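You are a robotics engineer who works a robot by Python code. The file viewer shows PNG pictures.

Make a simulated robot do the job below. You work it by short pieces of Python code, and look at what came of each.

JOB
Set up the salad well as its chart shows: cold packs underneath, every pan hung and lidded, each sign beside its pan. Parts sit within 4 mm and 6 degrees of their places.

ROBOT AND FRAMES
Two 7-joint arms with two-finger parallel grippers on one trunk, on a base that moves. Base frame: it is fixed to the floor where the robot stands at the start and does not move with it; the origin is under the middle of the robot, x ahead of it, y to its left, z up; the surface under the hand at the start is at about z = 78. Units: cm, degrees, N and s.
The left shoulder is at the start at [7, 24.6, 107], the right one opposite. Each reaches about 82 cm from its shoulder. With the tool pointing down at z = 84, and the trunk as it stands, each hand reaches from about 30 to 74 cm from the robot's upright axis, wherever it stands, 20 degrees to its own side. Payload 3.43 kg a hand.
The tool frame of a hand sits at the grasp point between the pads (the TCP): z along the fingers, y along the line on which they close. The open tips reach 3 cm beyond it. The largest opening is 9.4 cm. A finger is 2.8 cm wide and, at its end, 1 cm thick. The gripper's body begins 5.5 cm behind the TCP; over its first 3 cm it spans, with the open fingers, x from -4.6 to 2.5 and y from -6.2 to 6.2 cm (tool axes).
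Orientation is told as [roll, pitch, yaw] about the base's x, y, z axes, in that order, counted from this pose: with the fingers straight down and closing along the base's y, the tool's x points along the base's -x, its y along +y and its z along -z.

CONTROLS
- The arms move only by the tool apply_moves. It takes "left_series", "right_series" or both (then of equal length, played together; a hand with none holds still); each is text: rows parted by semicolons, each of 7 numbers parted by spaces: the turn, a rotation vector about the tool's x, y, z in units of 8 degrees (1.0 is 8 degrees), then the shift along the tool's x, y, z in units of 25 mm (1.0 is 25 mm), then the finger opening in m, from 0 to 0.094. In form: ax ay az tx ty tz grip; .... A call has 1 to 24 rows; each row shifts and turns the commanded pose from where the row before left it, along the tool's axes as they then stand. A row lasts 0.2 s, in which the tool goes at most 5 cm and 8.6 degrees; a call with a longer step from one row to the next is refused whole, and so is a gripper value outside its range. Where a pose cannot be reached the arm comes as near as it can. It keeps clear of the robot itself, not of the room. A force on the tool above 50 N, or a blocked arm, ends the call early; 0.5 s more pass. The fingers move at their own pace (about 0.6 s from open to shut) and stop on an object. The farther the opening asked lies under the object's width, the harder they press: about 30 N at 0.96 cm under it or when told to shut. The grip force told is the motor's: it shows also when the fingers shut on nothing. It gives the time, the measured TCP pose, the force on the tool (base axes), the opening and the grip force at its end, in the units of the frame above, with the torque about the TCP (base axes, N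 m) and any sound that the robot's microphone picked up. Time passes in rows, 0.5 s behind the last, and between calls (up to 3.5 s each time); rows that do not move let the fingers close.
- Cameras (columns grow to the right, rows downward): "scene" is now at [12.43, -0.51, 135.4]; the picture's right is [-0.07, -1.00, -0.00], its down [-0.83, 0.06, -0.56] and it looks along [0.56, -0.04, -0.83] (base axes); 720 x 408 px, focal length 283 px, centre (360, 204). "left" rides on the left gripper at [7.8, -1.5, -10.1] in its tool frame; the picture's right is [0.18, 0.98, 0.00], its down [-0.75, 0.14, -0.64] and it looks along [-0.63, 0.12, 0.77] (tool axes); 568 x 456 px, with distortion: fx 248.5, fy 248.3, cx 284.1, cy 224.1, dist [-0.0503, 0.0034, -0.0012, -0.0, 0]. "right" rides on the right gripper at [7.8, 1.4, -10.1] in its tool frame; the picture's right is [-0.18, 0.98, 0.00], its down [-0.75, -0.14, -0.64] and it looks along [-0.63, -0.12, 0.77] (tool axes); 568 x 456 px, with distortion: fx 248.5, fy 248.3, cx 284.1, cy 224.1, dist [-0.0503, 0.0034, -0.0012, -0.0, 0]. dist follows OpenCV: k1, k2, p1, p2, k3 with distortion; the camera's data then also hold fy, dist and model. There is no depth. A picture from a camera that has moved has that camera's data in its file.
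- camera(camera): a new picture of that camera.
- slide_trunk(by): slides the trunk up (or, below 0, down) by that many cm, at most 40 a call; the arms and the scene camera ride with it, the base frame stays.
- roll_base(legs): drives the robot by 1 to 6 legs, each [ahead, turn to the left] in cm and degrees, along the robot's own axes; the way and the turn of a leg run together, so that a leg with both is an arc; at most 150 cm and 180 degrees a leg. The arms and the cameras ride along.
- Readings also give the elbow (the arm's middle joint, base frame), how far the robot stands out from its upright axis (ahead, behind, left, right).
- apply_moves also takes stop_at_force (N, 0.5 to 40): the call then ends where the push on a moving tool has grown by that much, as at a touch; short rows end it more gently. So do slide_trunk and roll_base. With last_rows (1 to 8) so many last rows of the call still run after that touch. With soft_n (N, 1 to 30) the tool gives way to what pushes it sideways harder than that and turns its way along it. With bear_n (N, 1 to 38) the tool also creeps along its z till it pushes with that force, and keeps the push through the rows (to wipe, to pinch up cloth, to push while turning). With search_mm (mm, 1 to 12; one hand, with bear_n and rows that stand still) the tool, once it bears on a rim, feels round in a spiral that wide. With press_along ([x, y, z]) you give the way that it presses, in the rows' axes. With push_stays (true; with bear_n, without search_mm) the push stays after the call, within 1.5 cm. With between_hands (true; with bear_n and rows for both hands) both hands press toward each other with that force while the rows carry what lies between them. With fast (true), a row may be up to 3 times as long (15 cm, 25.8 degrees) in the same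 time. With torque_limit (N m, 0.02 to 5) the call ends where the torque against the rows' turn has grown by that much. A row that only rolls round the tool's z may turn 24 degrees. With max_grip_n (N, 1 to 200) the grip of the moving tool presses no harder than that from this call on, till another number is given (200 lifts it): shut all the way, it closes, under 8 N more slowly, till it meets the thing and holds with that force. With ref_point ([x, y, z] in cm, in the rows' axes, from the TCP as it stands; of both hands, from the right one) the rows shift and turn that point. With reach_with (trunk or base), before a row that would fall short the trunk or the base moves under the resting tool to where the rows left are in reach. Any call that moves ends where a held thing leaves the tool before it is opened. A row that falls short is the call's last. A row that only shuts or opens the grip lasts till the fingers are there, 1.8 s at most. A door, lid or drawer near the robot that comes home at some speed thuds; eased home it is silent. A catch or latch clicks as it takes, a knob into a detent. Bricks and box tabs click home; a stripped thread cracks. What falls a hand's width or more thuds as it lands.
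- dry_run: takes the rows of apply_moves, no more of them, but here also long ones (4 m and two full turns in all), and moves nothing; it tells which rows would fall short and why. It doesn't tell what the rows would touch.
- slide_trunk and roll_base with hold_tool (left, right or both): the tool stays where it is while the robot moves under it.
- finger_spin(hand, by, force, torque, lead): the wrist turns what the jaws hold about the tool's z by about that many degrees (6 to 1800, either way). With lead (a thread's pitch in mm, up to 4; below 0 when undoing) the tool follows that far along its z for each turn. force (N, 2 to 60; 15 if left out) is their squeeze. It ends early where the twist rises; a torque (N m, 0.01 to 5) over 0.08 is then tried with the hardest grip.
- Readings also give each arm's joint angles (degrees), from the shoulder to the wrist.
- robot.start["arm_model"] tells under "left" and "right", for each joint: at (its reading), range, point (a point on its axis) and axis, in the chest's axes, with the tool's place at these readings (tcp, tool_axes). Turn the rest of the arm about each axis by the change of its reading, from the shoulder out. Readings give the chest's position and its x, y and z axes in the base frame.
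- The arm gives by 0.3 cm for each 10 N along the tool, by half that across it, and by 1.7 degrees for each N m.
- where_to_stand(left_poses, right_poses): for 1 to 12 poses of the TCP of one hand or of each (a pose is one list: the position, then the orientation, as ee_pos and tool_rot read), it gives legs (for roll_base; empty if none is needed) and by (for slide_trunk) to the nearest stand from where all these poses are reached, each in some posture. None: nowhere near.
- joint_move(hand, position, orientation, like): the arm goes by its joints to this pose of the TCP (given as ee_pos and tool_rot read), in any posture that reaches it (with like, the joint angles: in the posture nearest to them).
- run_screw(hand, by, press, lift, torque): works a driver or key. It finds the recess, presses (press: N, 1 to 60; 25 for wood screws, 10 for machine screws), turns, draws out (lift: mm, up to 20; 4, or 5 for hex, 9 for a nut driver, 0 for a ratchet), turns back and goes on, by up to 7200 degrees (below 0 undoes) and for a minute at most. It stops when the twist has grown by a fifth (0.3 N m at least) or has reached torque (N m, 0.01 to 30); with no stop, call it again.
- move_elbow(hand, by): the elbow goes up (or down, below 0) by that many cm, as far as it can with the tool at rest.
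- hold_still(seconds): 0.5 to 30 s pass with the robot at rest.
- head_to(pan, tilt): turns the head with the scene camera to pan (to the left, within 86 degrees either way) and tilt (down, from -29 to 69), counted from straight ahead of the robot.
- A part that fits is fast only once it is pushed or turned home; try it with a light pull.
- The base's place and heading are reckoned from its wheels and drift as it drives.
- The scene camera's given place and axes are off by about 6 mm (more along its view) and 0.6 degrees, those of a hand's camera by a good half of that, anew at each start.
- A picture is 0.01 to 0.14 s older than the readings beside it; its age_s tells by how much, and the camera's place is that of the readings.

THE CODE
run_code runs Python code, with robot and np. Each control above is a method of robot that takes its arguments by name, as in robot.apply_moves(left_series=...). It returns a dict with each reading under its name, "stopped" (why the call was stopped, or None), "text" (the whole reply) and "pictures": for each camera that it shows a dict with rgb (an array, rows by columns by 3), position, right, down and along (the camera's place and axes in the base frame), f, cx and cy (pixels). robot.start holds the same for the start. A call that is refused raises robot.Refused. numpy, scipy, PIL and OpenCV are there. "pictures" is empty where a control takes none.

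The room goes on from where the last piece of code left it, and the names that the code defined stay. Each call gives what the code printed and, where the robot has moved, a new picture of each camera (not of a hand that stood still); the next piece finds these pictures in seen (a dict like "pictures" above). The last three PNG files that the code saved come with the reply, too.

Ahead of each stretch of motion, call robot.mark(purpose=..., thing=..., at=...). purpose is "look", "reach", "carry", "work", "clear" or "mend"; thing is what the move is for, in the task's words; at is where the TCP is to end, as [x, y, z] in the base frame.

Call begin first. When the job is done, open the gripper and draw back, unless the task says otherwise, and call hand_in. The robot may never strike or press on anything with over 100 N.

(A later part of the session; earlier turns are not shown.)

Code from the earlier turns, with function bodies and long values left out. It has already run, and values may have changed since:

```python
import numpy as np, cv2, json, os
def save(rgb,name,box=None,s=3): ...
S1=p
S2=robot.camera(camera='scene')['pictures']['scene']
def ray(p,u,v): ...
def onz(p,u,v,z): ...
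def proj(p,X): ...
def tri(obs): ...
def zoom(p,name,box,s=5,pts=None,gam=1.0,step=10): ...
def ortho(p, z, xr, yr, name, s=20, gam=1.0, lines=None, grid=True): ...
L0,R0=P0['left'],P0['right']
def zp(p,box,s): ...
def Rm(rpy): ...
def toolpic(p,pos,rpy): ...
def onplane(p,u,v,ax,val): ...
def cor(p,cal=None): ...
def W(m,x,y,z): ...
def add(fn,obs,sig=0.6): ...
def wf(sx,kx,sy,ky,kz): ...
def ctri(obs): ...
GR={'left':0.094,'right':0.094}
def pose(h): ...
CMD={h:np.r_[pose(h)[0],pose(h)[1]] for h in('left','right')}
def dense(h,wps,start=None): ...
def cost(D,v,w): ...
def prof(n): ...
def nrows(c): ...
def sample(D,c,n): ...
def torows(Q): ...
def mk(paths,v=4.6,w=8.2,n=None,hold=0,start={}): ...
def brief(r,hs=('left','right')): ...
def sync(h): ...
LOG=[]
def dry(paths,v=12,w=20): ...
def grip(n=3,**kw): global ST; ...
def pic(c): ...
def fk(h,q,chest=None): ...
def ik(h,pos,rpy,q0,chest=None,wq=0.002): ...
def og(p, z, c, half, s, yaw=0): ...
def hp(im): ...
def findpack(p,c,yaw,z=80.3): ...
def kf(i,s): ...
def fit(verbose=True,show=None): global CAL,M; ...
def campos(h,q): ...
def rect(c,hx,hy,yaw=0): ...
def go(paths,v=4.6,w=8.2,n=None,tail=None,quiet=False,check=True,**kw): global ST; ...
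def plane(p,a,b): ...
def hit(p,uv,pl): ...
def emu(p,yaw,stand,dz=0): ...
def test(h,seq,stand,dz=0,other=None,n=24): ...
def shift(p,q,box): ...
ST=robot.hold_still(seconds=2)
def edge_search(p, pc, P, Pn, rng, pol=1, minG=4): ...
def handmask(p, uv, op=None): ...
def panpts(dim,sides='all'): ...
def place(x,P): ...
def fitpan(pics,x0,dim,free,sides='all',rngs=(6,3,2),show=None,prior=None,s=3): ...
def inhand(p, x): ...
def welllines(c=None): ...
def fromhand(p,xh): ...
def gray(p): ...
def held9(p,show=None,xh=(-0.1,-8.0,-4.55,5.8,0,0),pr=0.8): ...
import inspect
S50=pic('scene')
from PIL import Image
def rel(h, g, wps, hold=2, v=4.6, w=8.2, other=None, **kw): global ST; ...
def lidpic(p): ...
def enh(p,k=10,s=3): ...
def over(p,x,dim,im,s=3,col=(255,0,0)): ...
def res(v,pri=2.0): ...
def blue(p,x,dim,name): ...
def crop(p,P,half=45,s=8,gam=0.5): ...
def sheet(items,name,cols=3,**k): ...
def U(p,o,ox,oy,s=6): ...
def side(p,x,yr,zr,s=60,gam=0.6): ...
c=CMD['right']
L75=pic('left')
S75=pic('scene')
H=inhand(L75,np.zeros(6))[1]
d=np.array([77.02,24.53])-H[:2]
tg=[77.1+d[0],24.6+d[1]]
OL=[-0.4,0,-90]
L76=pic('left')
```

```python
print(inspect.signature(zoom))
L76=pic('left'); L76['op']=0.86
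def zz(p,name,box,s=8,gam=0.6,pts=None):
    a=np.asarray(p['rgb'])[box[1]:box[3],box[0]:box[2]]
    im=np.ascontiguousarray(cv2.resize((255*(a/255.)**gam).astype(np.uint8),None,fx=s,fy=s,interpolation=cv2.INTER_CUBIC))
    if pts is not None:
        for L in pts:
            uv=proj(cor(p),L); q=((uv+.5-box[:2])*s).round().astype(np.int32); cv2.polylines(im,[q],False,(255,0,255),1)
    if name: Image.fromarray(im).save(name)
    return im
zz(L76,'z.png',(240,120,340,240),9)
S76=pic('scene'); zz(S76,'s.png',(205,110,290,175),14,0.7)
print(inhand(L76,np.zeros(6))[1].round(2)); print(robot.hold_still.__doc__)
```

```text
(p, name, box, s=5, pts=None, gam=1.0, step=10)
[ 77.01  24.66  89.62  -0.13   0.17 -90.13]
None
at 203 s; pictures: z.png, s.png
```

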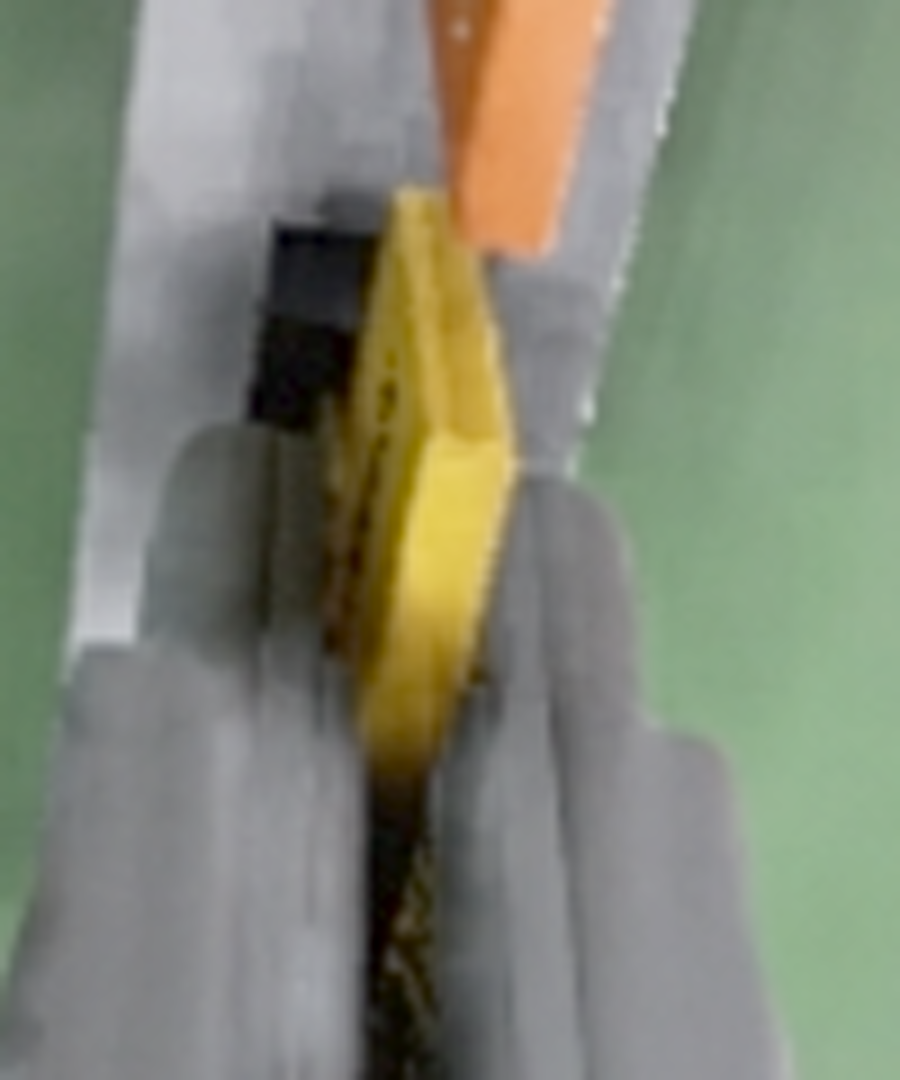

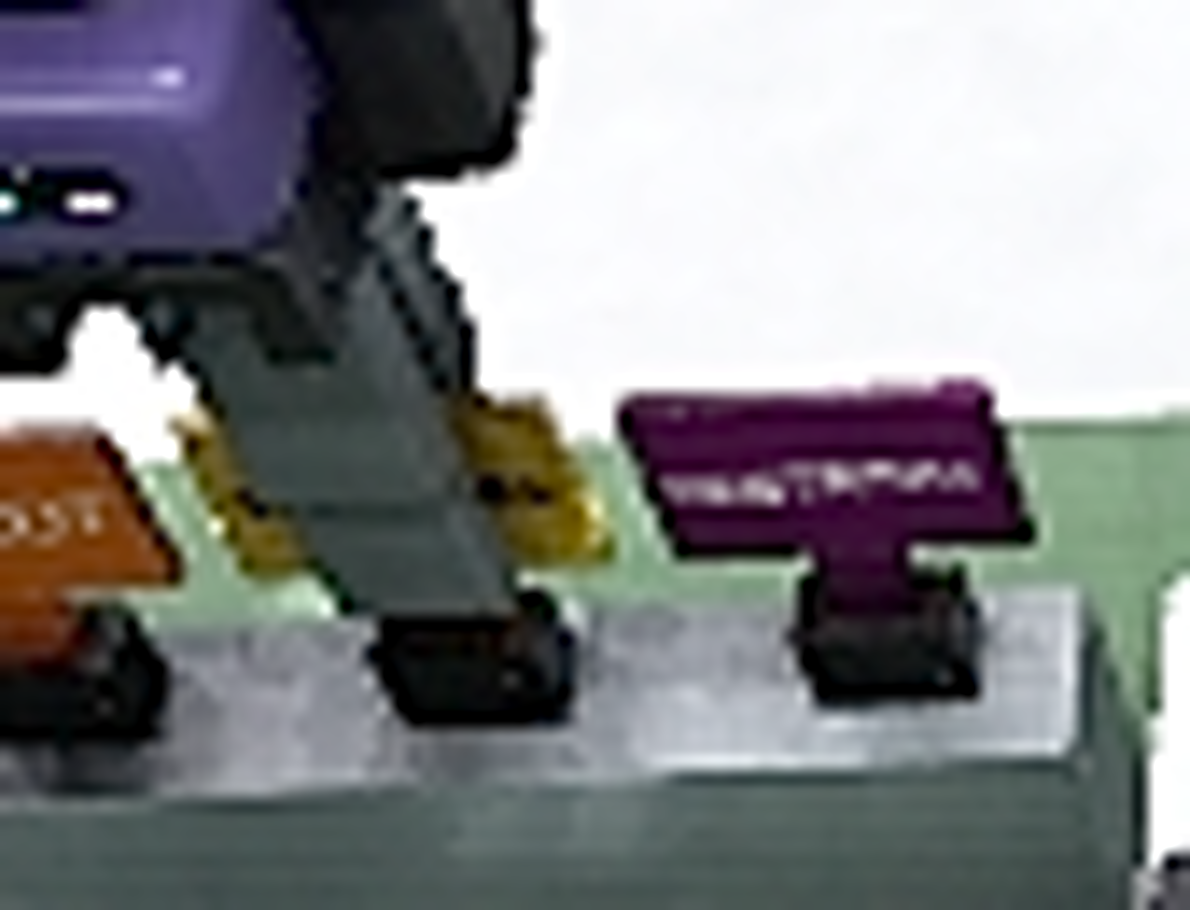

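```python
pc=cor(L76); H76=inhand(L76,np.zeros(6))[1]
z9=lambda X,Y:(240+X/9-.5,120+Y/9-.5)
for nm,(X,Y),z in (('top front',(428,436),89.3),('top back',(516,450),89.3),('bottom front',(393,186),85.95),('bottom back',(441,192),85.95),('sock top front',(262,318),84.45),('sock base front',(275,228),82.7)):
    P=onz(pc,*z9(X,Y),z); print(nm,P.round(2),(P-H76[:3]).round(2))
# triangulate with the hover picture
zz(L75,'z.png',(240,95,340,215),9)
ims=[ortho(cor(p),84.45,(75,79),(22,35),None,s=100,gam=0.45) for p in (L75,L76)]
Image.fromarray(np.vstack([i[:400,:1300] for i in ims])).save('a.png')
```

```text
top front [76.84 27.61 89.3 ] [-0.16  2.94 -0.32]
top back [77.31 27.61 89.3 ] [ 0.31  2.95 -0.32]
bottom front [76.64 27.63 85.95] [-0.36  2.97 -3.67]
bottom back [76.95 27.65 85.95] [-0.05  2.99 -3.67]
sock top front [75.98 25.91 84.45] [-1.03  1.24 -5.17]
sock base front [76.   25.89 82.7 ] [-1.    1.23 -6.92]
at 203 s; pictures: z.png, a.png
```

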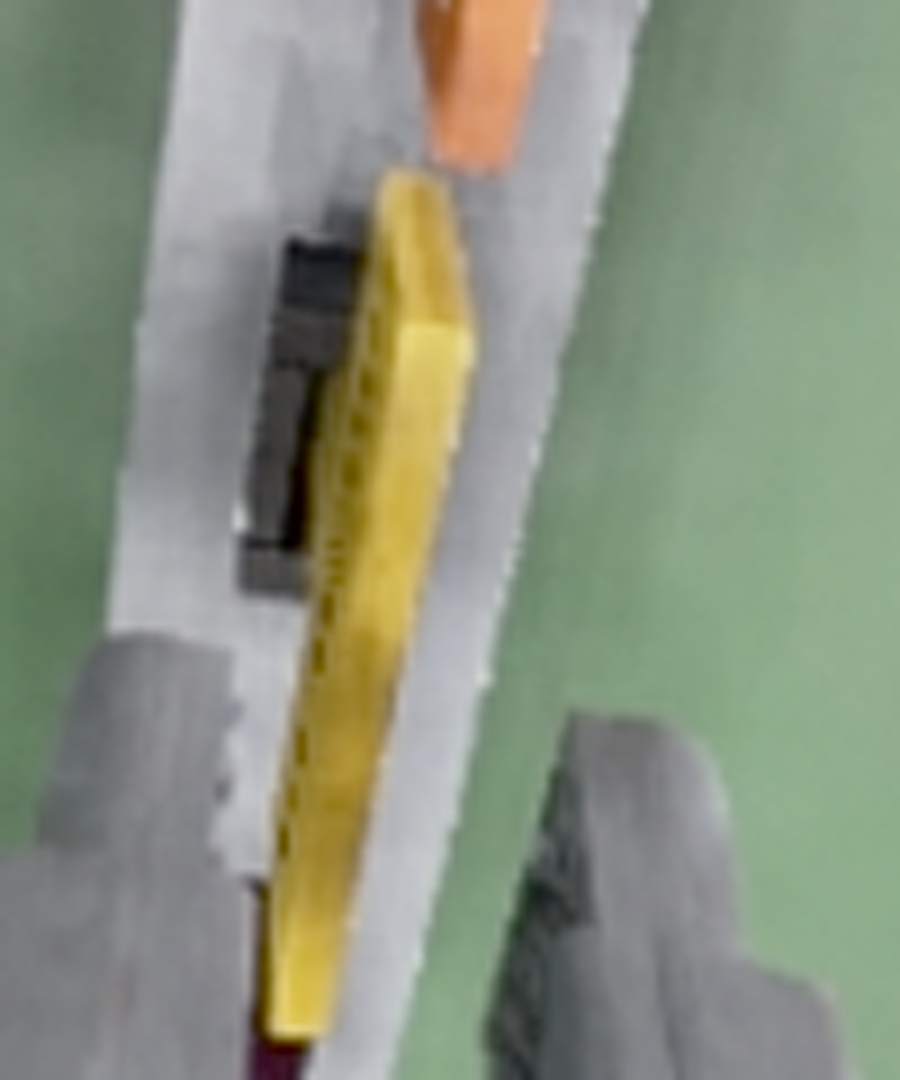

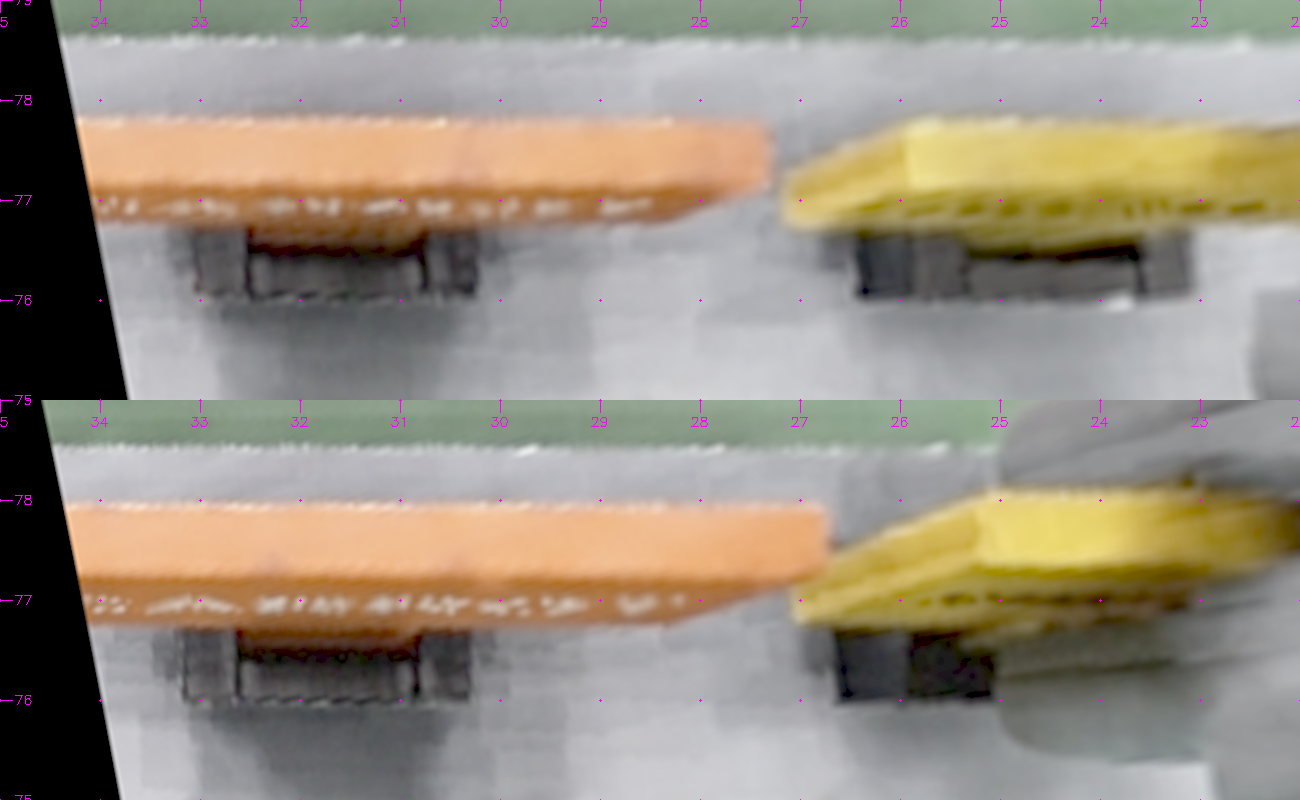

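```python
rr=robot.camera(camera='left'); print(rr['text'])
print([(round(l['clock'],0),l['left_opening'],l['left_finger_force']) for l in LOG if l['left_finger_force']>5][:40])
```

```text
taken
[(14.0, 5.56, 29.9), (16.0, 5.56, 30.3), (22.0, 5.56, 30.3), (26.0, 5.56, 29.5), (28.0, 5.56, 29.7), (30.0, 5.56, 29.7), (53.0, 0.76, 29.8), (56.0, 0.77, 29.9), (64.0, 0.77, 30.2), (67.0, 0.76, 29.5), (73.0, 0.71, 29.8), (75.0, 0.72, 30.2), (80.0, 0.72, 30.2), (84.0, 0.71, 29.9), (85.0, 0.71, 30.0), (91.0, 0.69, 30.3), (93.0, 0.69, 29.7), (98.0, 0.69, 30.1), (101.0, 0.68, 30.1), (103.0, 0.68, 30.1), (109.0, 0.27, 30.8), (111.0, 0.27, 30.0), (115.0, 0.27, 29.8), (119.0, 0.27, 30.1), (125.0, 0.26, 29.4), (130.0, 0.26, 29.8), (134.0, 0.26, 30.3), (203.0, 0.86, 29.8)]
at 203 s; pictures: none, as the robot has not moved
```

```python
robot.mark(purpose='carry',thing='SWEETCORN sign',at=[65.65,9.75,95.9])
c=CMD['left']
r=go({'left':[([c[0],c[1],92.0],OL,None,0)]},n=3,stop_at_force=20)
assert not r['stopped']
r=go({'left':[([c[0]-0.5,c[1],96.5],OL,None,2),([67,19,101],OL,None,5),([65.6,9.9,100.5],OL,None,0)]},v=3.8)
L77=pic('left'); L77['op']=ST['left_opening']; S77=pic('scene')
zz(L77,'z.png',(240,100,340,220),9)
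zz(S77,'s.png',(255,100,335,190),12,0.7)
print(inhand(L77,np.zeros(6))[1].round(2))
```

```text
left rows 3 err [ 0.01 -0.2   0.1 ]
t 204.8 stopped: None
  left [77.08, 24.55, 92.1] [0.0, 0.1, -90.2] F [1.0, 0.8, -0.2] T [-0.03, 0.01, 0.06] open 0.86 grip 29.8 q [98.5, 40.5, 83.3, 75.7, -47.6, -110.4, -19.5] elb [48.1, 41.43, 110.27]
  >> left joints allow a turn about the tool's z of: [180.0, -250.0]
left rows 9 err [-0.16 -0.18 -0.13]
t 207.0 stopped: None
  left [65.44, 9.72, 100.37] [0.0, 0.2, -90.2] F [-1.2, 0.0, 0.4] T [0.02, 0.0, -0.01] open 0.86 grip 30.2 q [113.4, 33.6, 81.8, 98.0, -33.0, -112.9, 10.3] elb [47.75, 38.17, 116.85]
  >> left joints allow a turn about the tool's z of: [220.0, -230.0]
[ 65.39   9.61 100.44  -0.17   0.07 -90.08]
at 207 s; pictures: scene, left, z.png, s.png
```

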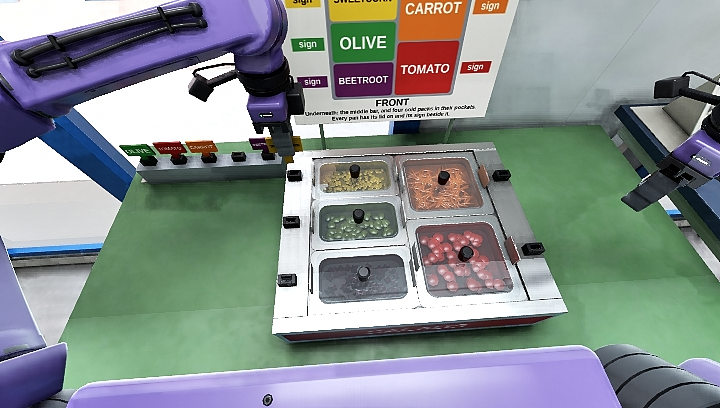

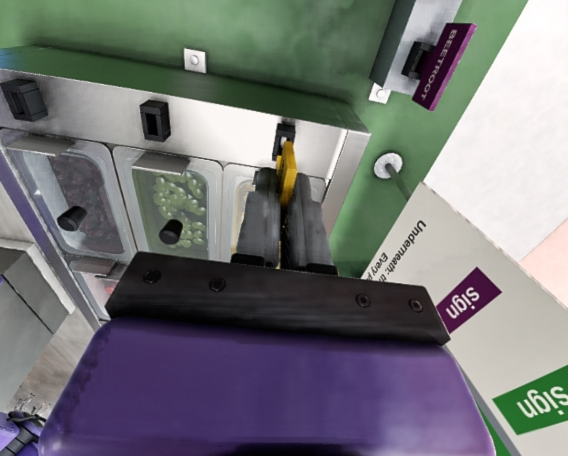

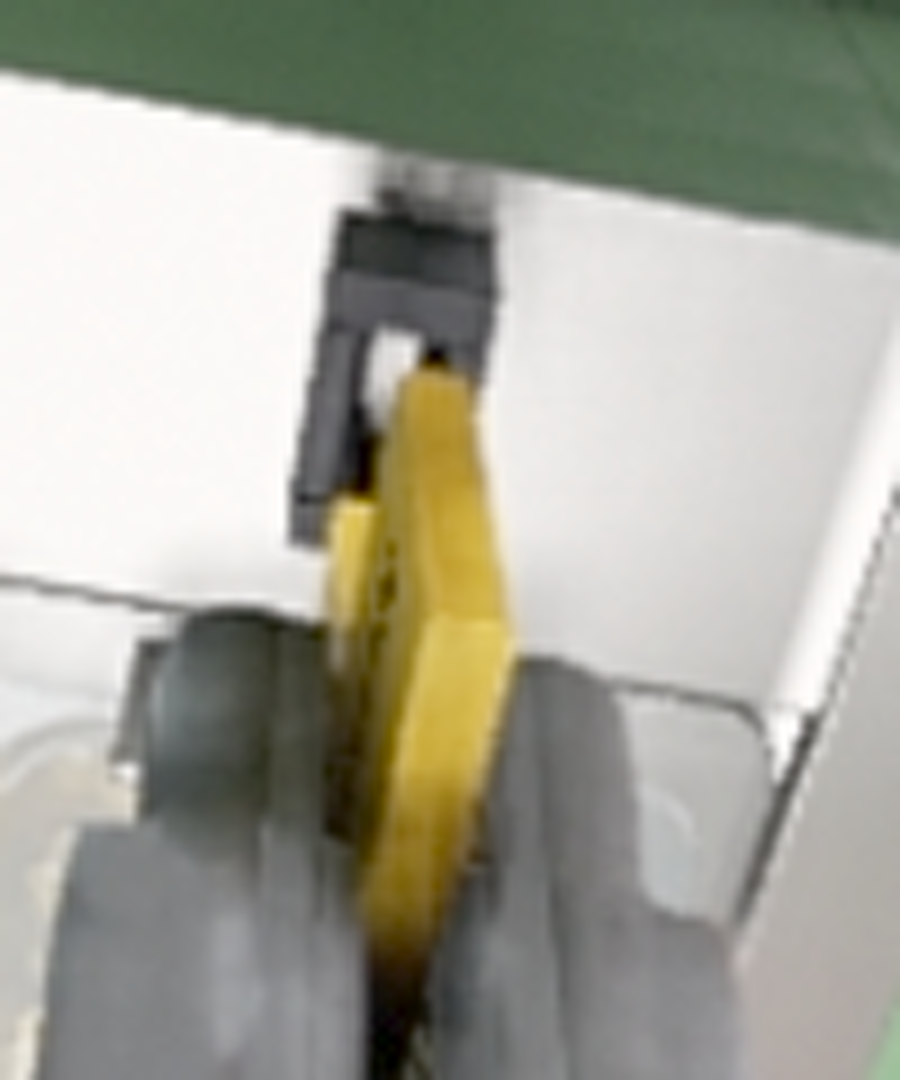

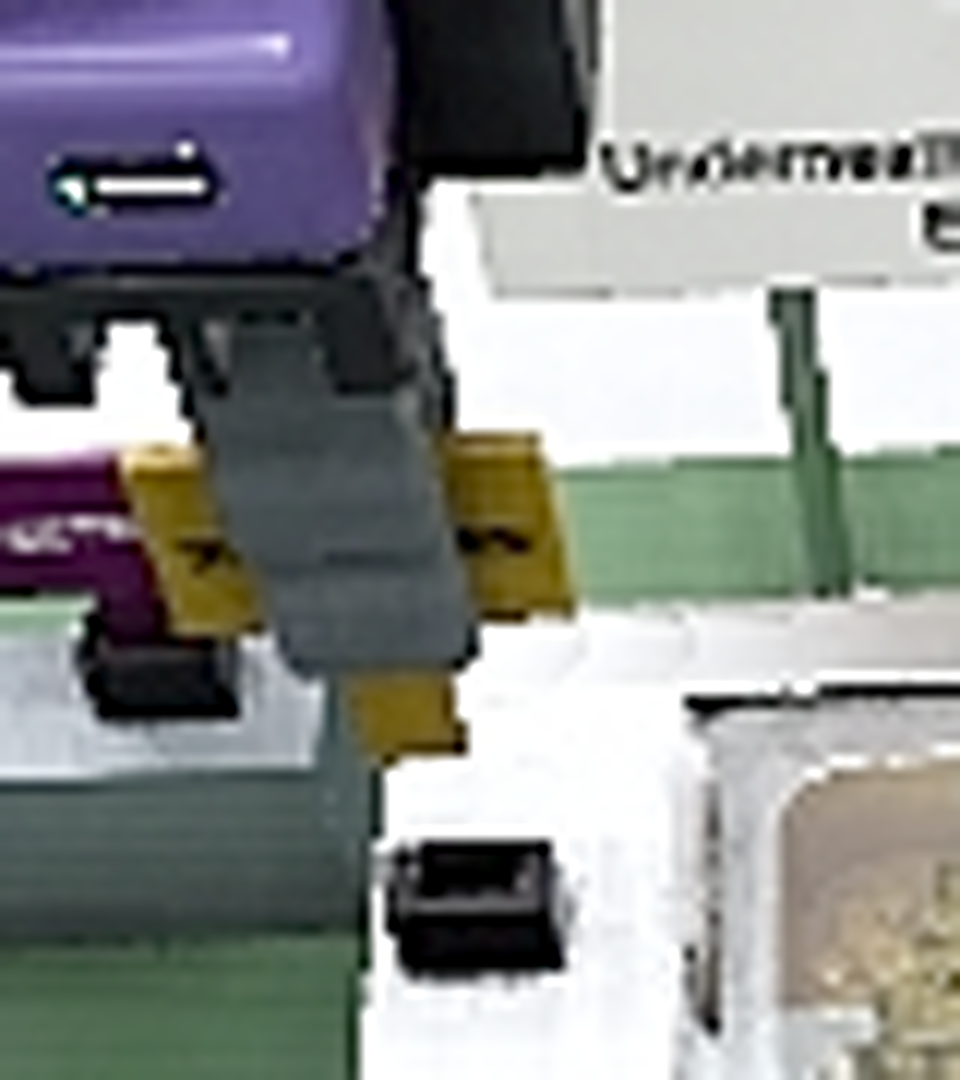

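```python
pc=cor(L77); H77=inhand(L77,np.zeros(6))[1]
z9=lambda X,Y:(240+X/9-.5,100+Y/9-.5)
zt=H77[2]-6.92
P=onz(pc,*z9(333,492),zt); print('stem near front',P.round(2),(P-H77[:3]).round(2))
for z in (90.55,90.75):
    for nm,(X,Y) in dict(nf=(328,270),nb=(498,292),ff=(288,545),slot_nf=(362,326),slot_nb=(452,338),slot_ff=(332,495)).items():
        P=onz(pc,*z9(X,Y),z); print(z,nm,P.round(2),(P-H77[:3]).round(2))
ims=[ortho(pc,90.7,(63.5,67.5),(6,13),None,s=150,gam=0.5),ortho(pc,zt,(63.5,67.5),(6,13),None,s=150,gam=0.8)]
Image.fromarray(np.vstack([i[:600,:1050] for i in ims])).save('a.png')
# scene camera: stem against socket
sc=cor(S77); z12=lambda X,Y:(255+X/12-.5,100+Y/12-.5)
for nm,(X,Y) in dict(stem_l=(362,762),stem_r=(467,755),plate_bl=(172,640),plate_br=(577,617),plate_tl=(122,470),plate_tr=(542,447)).items():
    print(nm,np.round(onplane(sc,*z12(X,Y),0,H77[0]-0.3),2))
for nm,(X,Y) in dict(s_tl=(390,905),s_tr=(558,897)).items(): print(nm,onz(sc,*z12(X,Y),90.7).round(2))
```

```text
stem near front [64.95 10.21 93.52] [-0.44  0.6  -6.92]
90.55 nf [64.7  10.97 90.55] [-0.68  1.37 -9.89]
90.55 nb [66.25 11.06 90.55] [ 0.86  1.46 -9.89]
90.55 ff [64.76  8.26 90.55] [-0.62 -1.34 -9.89]
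90.55 slot_nf [65.09 10.53 90.55] [-0.29  0.92 -9.89]
90.55 slot_nb [65.92 10.57 90.55] [ 0.54  0.96 -9.89]
90.55 slot_ff [65.1   8.85 90.55] [-0.29 -0.75 -9.89]
90.75 nf [64.7  11.04 90.75] [-0.69  1.44 -9.69]
90.75 nb [66.23 11.13 90.75] [ 0.84  1.52 -9.69]
90.75 ff [64.76  8.36 90.75] [-0.63 -1.25 -9.69]
90.75 slot_nf [65.08 10.6  90.75] [-0.3   0.99 -9.69]
90.75 slot_nb [65.91 10.64 90.75] [ 0.52  1.04 -9.69]
90.75 slot_ff [65.09  8.94 90.75] [-0.3  -0.66 -9.69]
stem_l [65.09 10.82 94.05]
stem_r [65.09  9.16 94.1 ]
plate_bl [65.09 13.   97.01]
plate_br [65.09  6.94 97.09]
plate_tl [ 65.09  12.78 100.5 ]
plate_tr [ 65.09   6.85 100.58]
s_tl [64.88 11.07 90.7 ]
s_tr [64.87  8.3  90.7 ]
at 207 s; pictures: a.png
```

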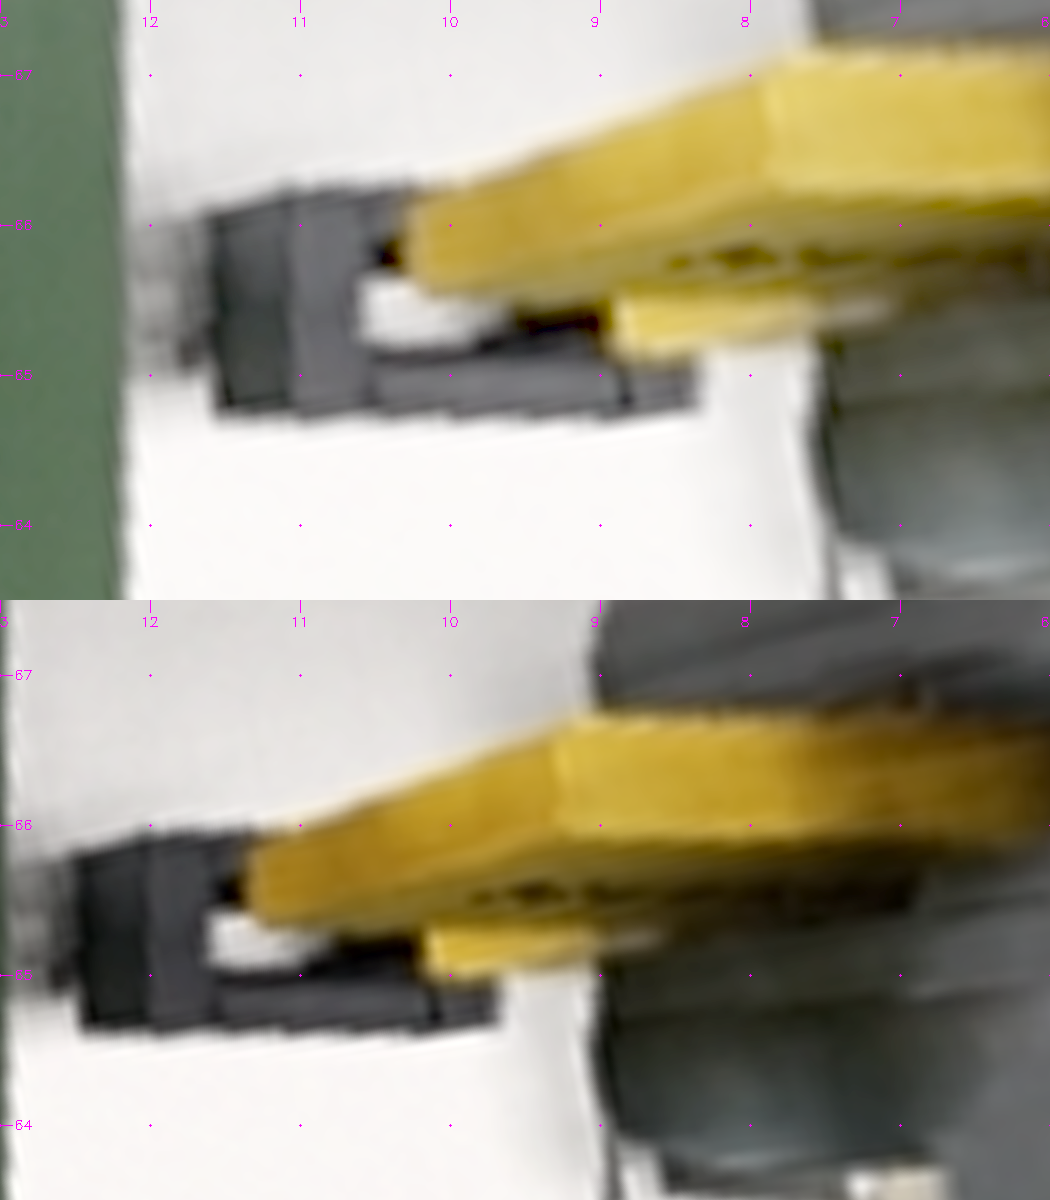

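```python
c=CMD['left']; tg=[c[0]+0.32,c[1]+0.18]
r=go({'left':[([tg[0],tg[1],99.0],OL,None,0.3),([tg[0],tg[1],95.5],OL,None,0)]},n=6,stop_at_force=4)
L78=pic('left'); L78['op']=ST['left_opening']; S78=pic('scene')
zz(L78,'z.png',(240,100,340,220),9,0.5)
zz(S78,'s.png',(255,110,335,200),12,0.7)
print(inhand(L78,np.zeros(6))[1].round(2))
```

```text
left rows 6 err [-0.19 -0.16  1.51]
t 209.3 stopped: stopped in row 5 (left hand): the force on the tool changed by as much as was asked; the commanded pose now lies on the row's line, as far along as the tool got
  left [65.73, 9.92, 97.01] [0.0, 0.1, -90.2] F [0.1, 0.4, -0.4] T [0.03, -0.02, 0.0] open 0.86 grip 29.9 q [109.5, 34.5, 81.3, 99.5, -38.5, -109.4, 8.8] elb [48.47, 38.47, 115.27]
  >> left joints allow a turn about the tool's z of: [220.0, -230.0]
  >> stopped in row 5 (left hand): the force on the tool changed by as much as was asked; the commanded pose now lies on the row's line, as far along as the tool got
[ 65.78   9.97  96.97  -0.08  -0.01 -90.14]
at 209 s; pictures: scene, left, z.png, s.png
```

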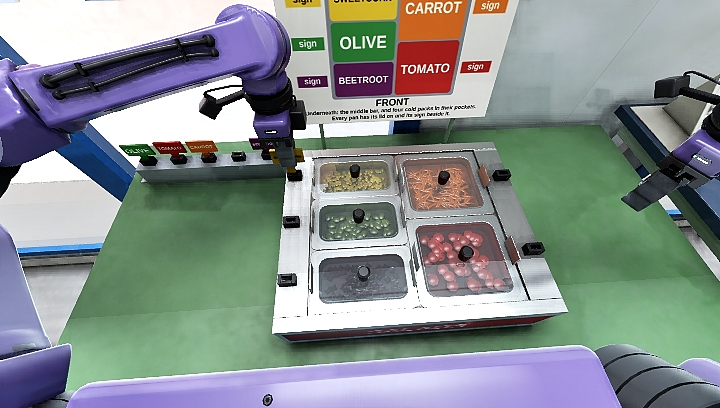

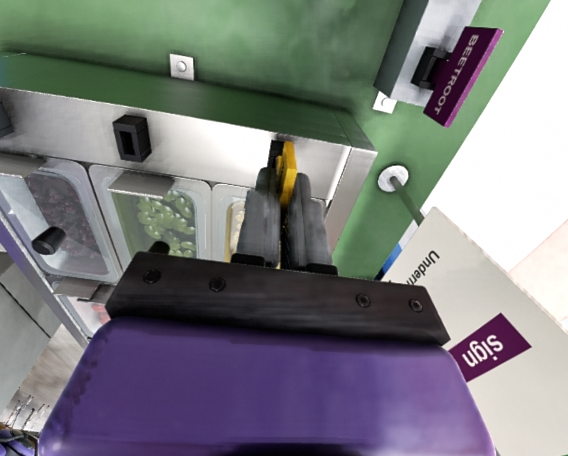

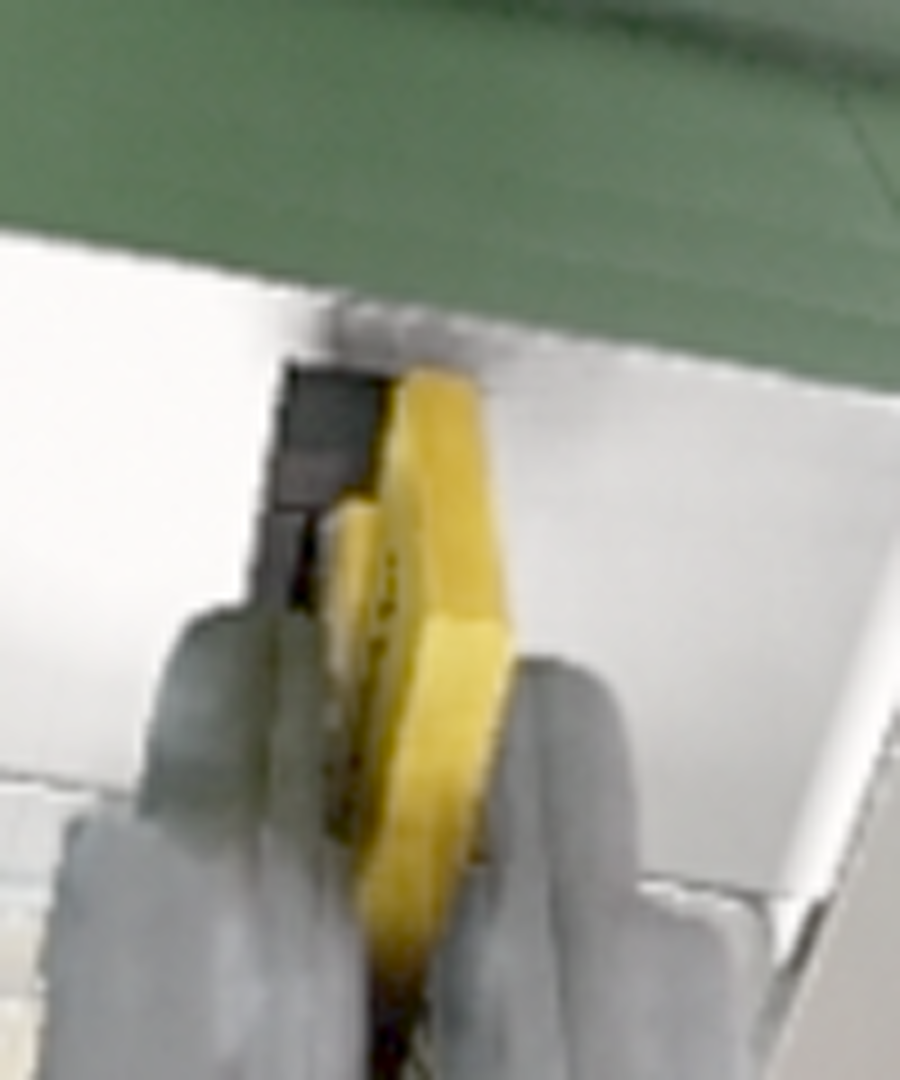

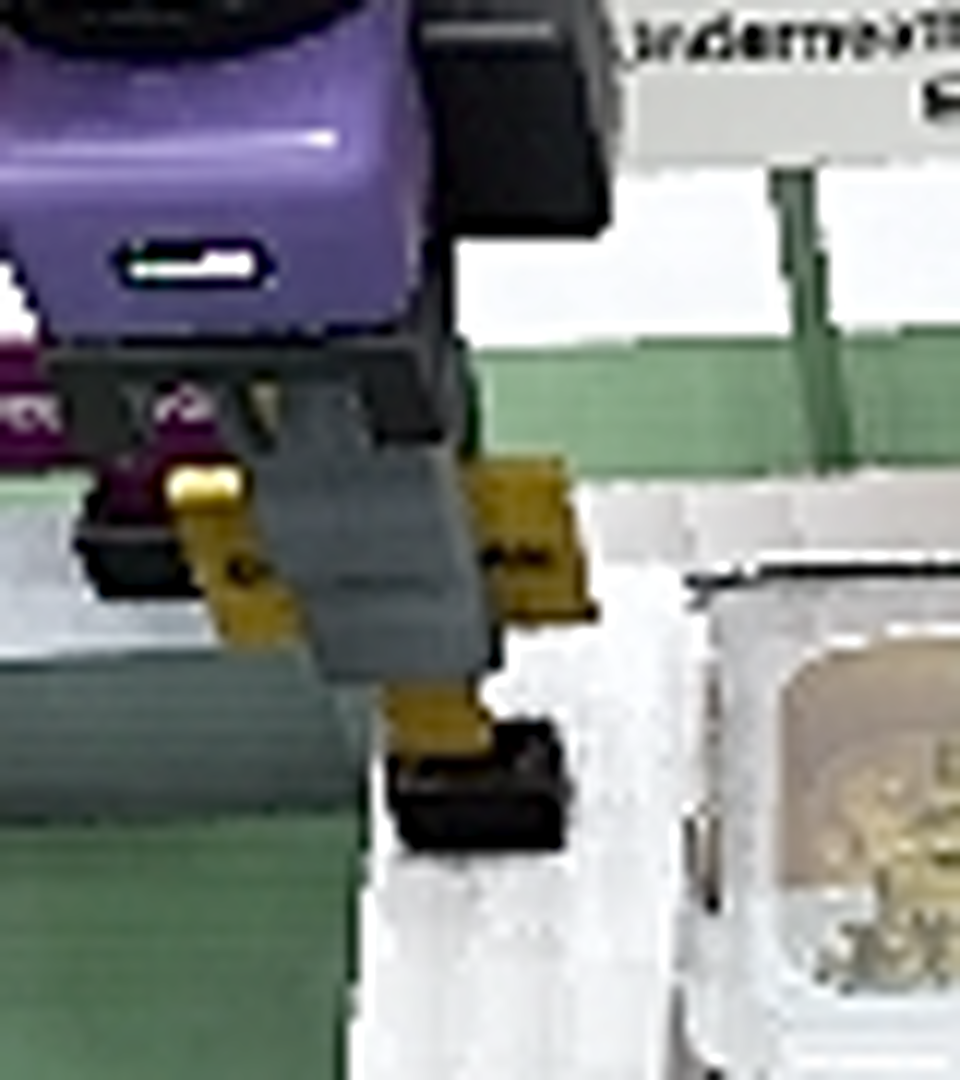

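```python
c=CMD['left'].copy()
def steps(h,ds,g=None,**kw):
    # small relative steps in base axes, one per row
    global ST
    Q=[np.r_[CMD[h],GR[h]]]
    for d in ds:
        q=Q[-1].copy(); q[:3]+=d; Q.append(q)
    r=robot.apply_moves(**{h+'_series':'; '.join(torows(np.array(Q)))},**kw); ST=r; CMD[h]=Q[-1][:6].copy()
    if r['stopped'] or 'bear_n' in kw or 'soft_n' in kw: sync(h)
    LOG.append(r); brief(r,[h]); return r
r=steps('left',[[0,-0.3,0.05],[0,0,0],[0,0,-0.4],[0,0,-0.5],[0,0,-0.5],[0,0,-0.5],[0,0,-0.3]],stop_at_force=5)
L79=pic('left'); L79['op']=ST['left_opening']; S79=pic('scene')
zz(L79,'z.png',(240,100,340,220),9,0.5)
zz(S79,'s.png',(255,110,335,200),12,0.7)
print(inhand(L79,np.zeros(6))[1].round(2))
```

```text
t 211.5 stopped: stopped in row 7 (left hand): the force on the tool changed by as much as was asked; the commanded pose now lies on the row's line, as far along as the tool got
  left [65.8, 9.8, 95.25] [0.0, 0.1, -90.2] F [0.1, 0.2, 0.7] T [0.02, 0.03, 0.02] open 0.86 grip 30.3 q [108.1, 34.3, 80.2, 100.1, -41.3, -106.8, 8.1] elb [48.59, 38.72, 114.47]
  >> left joints allow a turn about the tool's z of: [220.0, -230.0]
  >> stopped in row 7 (left hand): the force on the tool changed by as much as was asked; the commanded pose now lies on the row's line, as far along as the tool got
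[ 65.68   9.7   95.18  -0.15   0.14 -90.19]
at 211 s; pictures: scene, left, z.png, s.png
```

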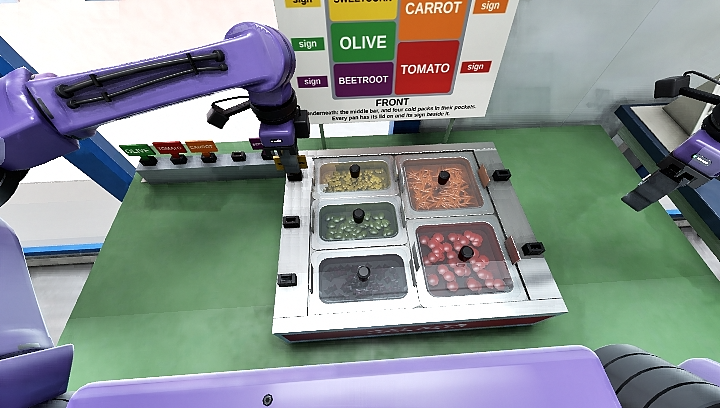

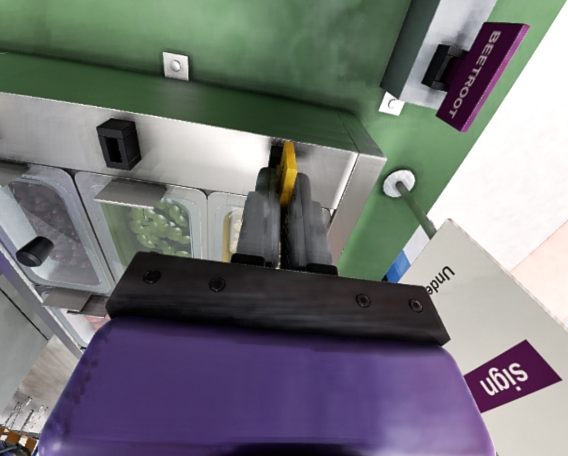

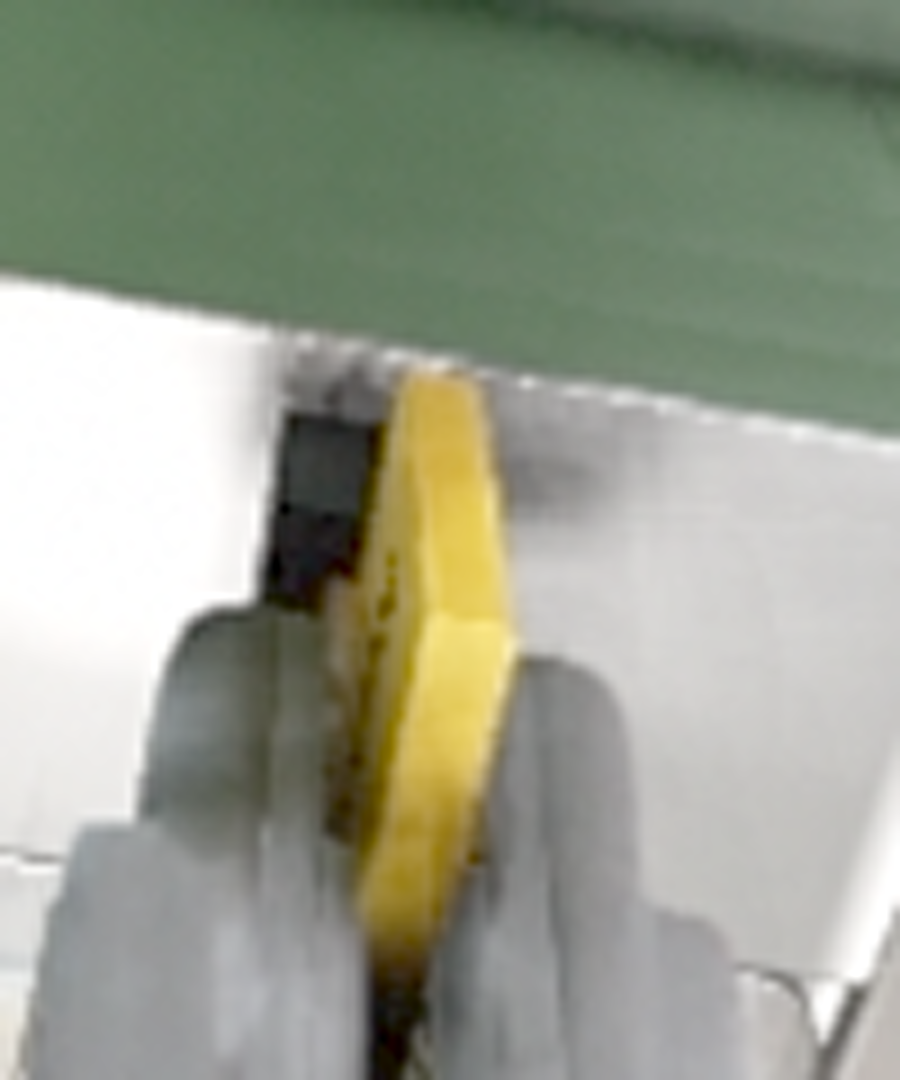

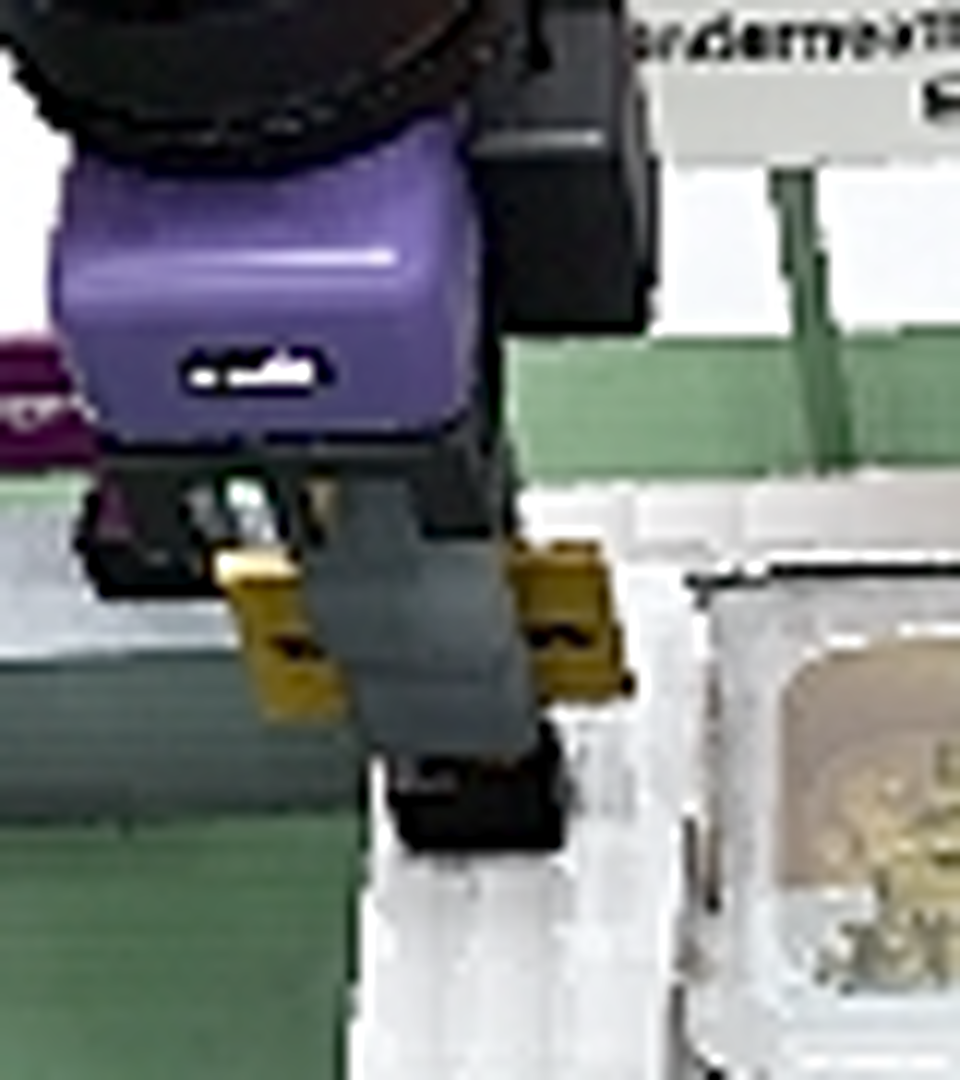

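```python
robot.mark(purpose='reach',thing='BEETROOT sign',at=[77.03,17.5,89.5])
c=CMD['left']
r=rel('left',0.022,[([c[0],c[1],100.5],OL,None,1.5),([69,17.7,100],OL,None,3),([77.07,17.65,96],OL,None,2.5),([77.07,17.65,89.5],OL,None,0)],v=3.8)
L80=pic('left'); L80['op']=2.2; S80=pic('scene')
H=inhand(L80,np.zeros(6))[1]; print(H.round(2))
zz(L80,'z.png',(240,100,340,220),9,0.5)
zz(S80,'s.png',(235,110,335,200),10,0.7)
```

```text
left rows 11 err [ 0.17 -0.08 -0.12]
t 214.4 stopped: None
  left [77.24, 17.57, 89.38] [-0.5, 0.0, -89.7] F [-0.4, -0.6, 0.4] T [-0.02, 0.04, -0.01] open 2.24 grip 0.1 q [97.0, 31.8, 81.4, 73.9, -49.0, -105.9, -14.8] elb [50.3, 37.59, 109.7]
  >> left joints allow a turn about the tool's z of: [180.0, -240.0]
[ 76.93  17.51  89.45  -0.65   0.   -89.76]
at 214 s; pictures: scene, left, z.png, s.png
```

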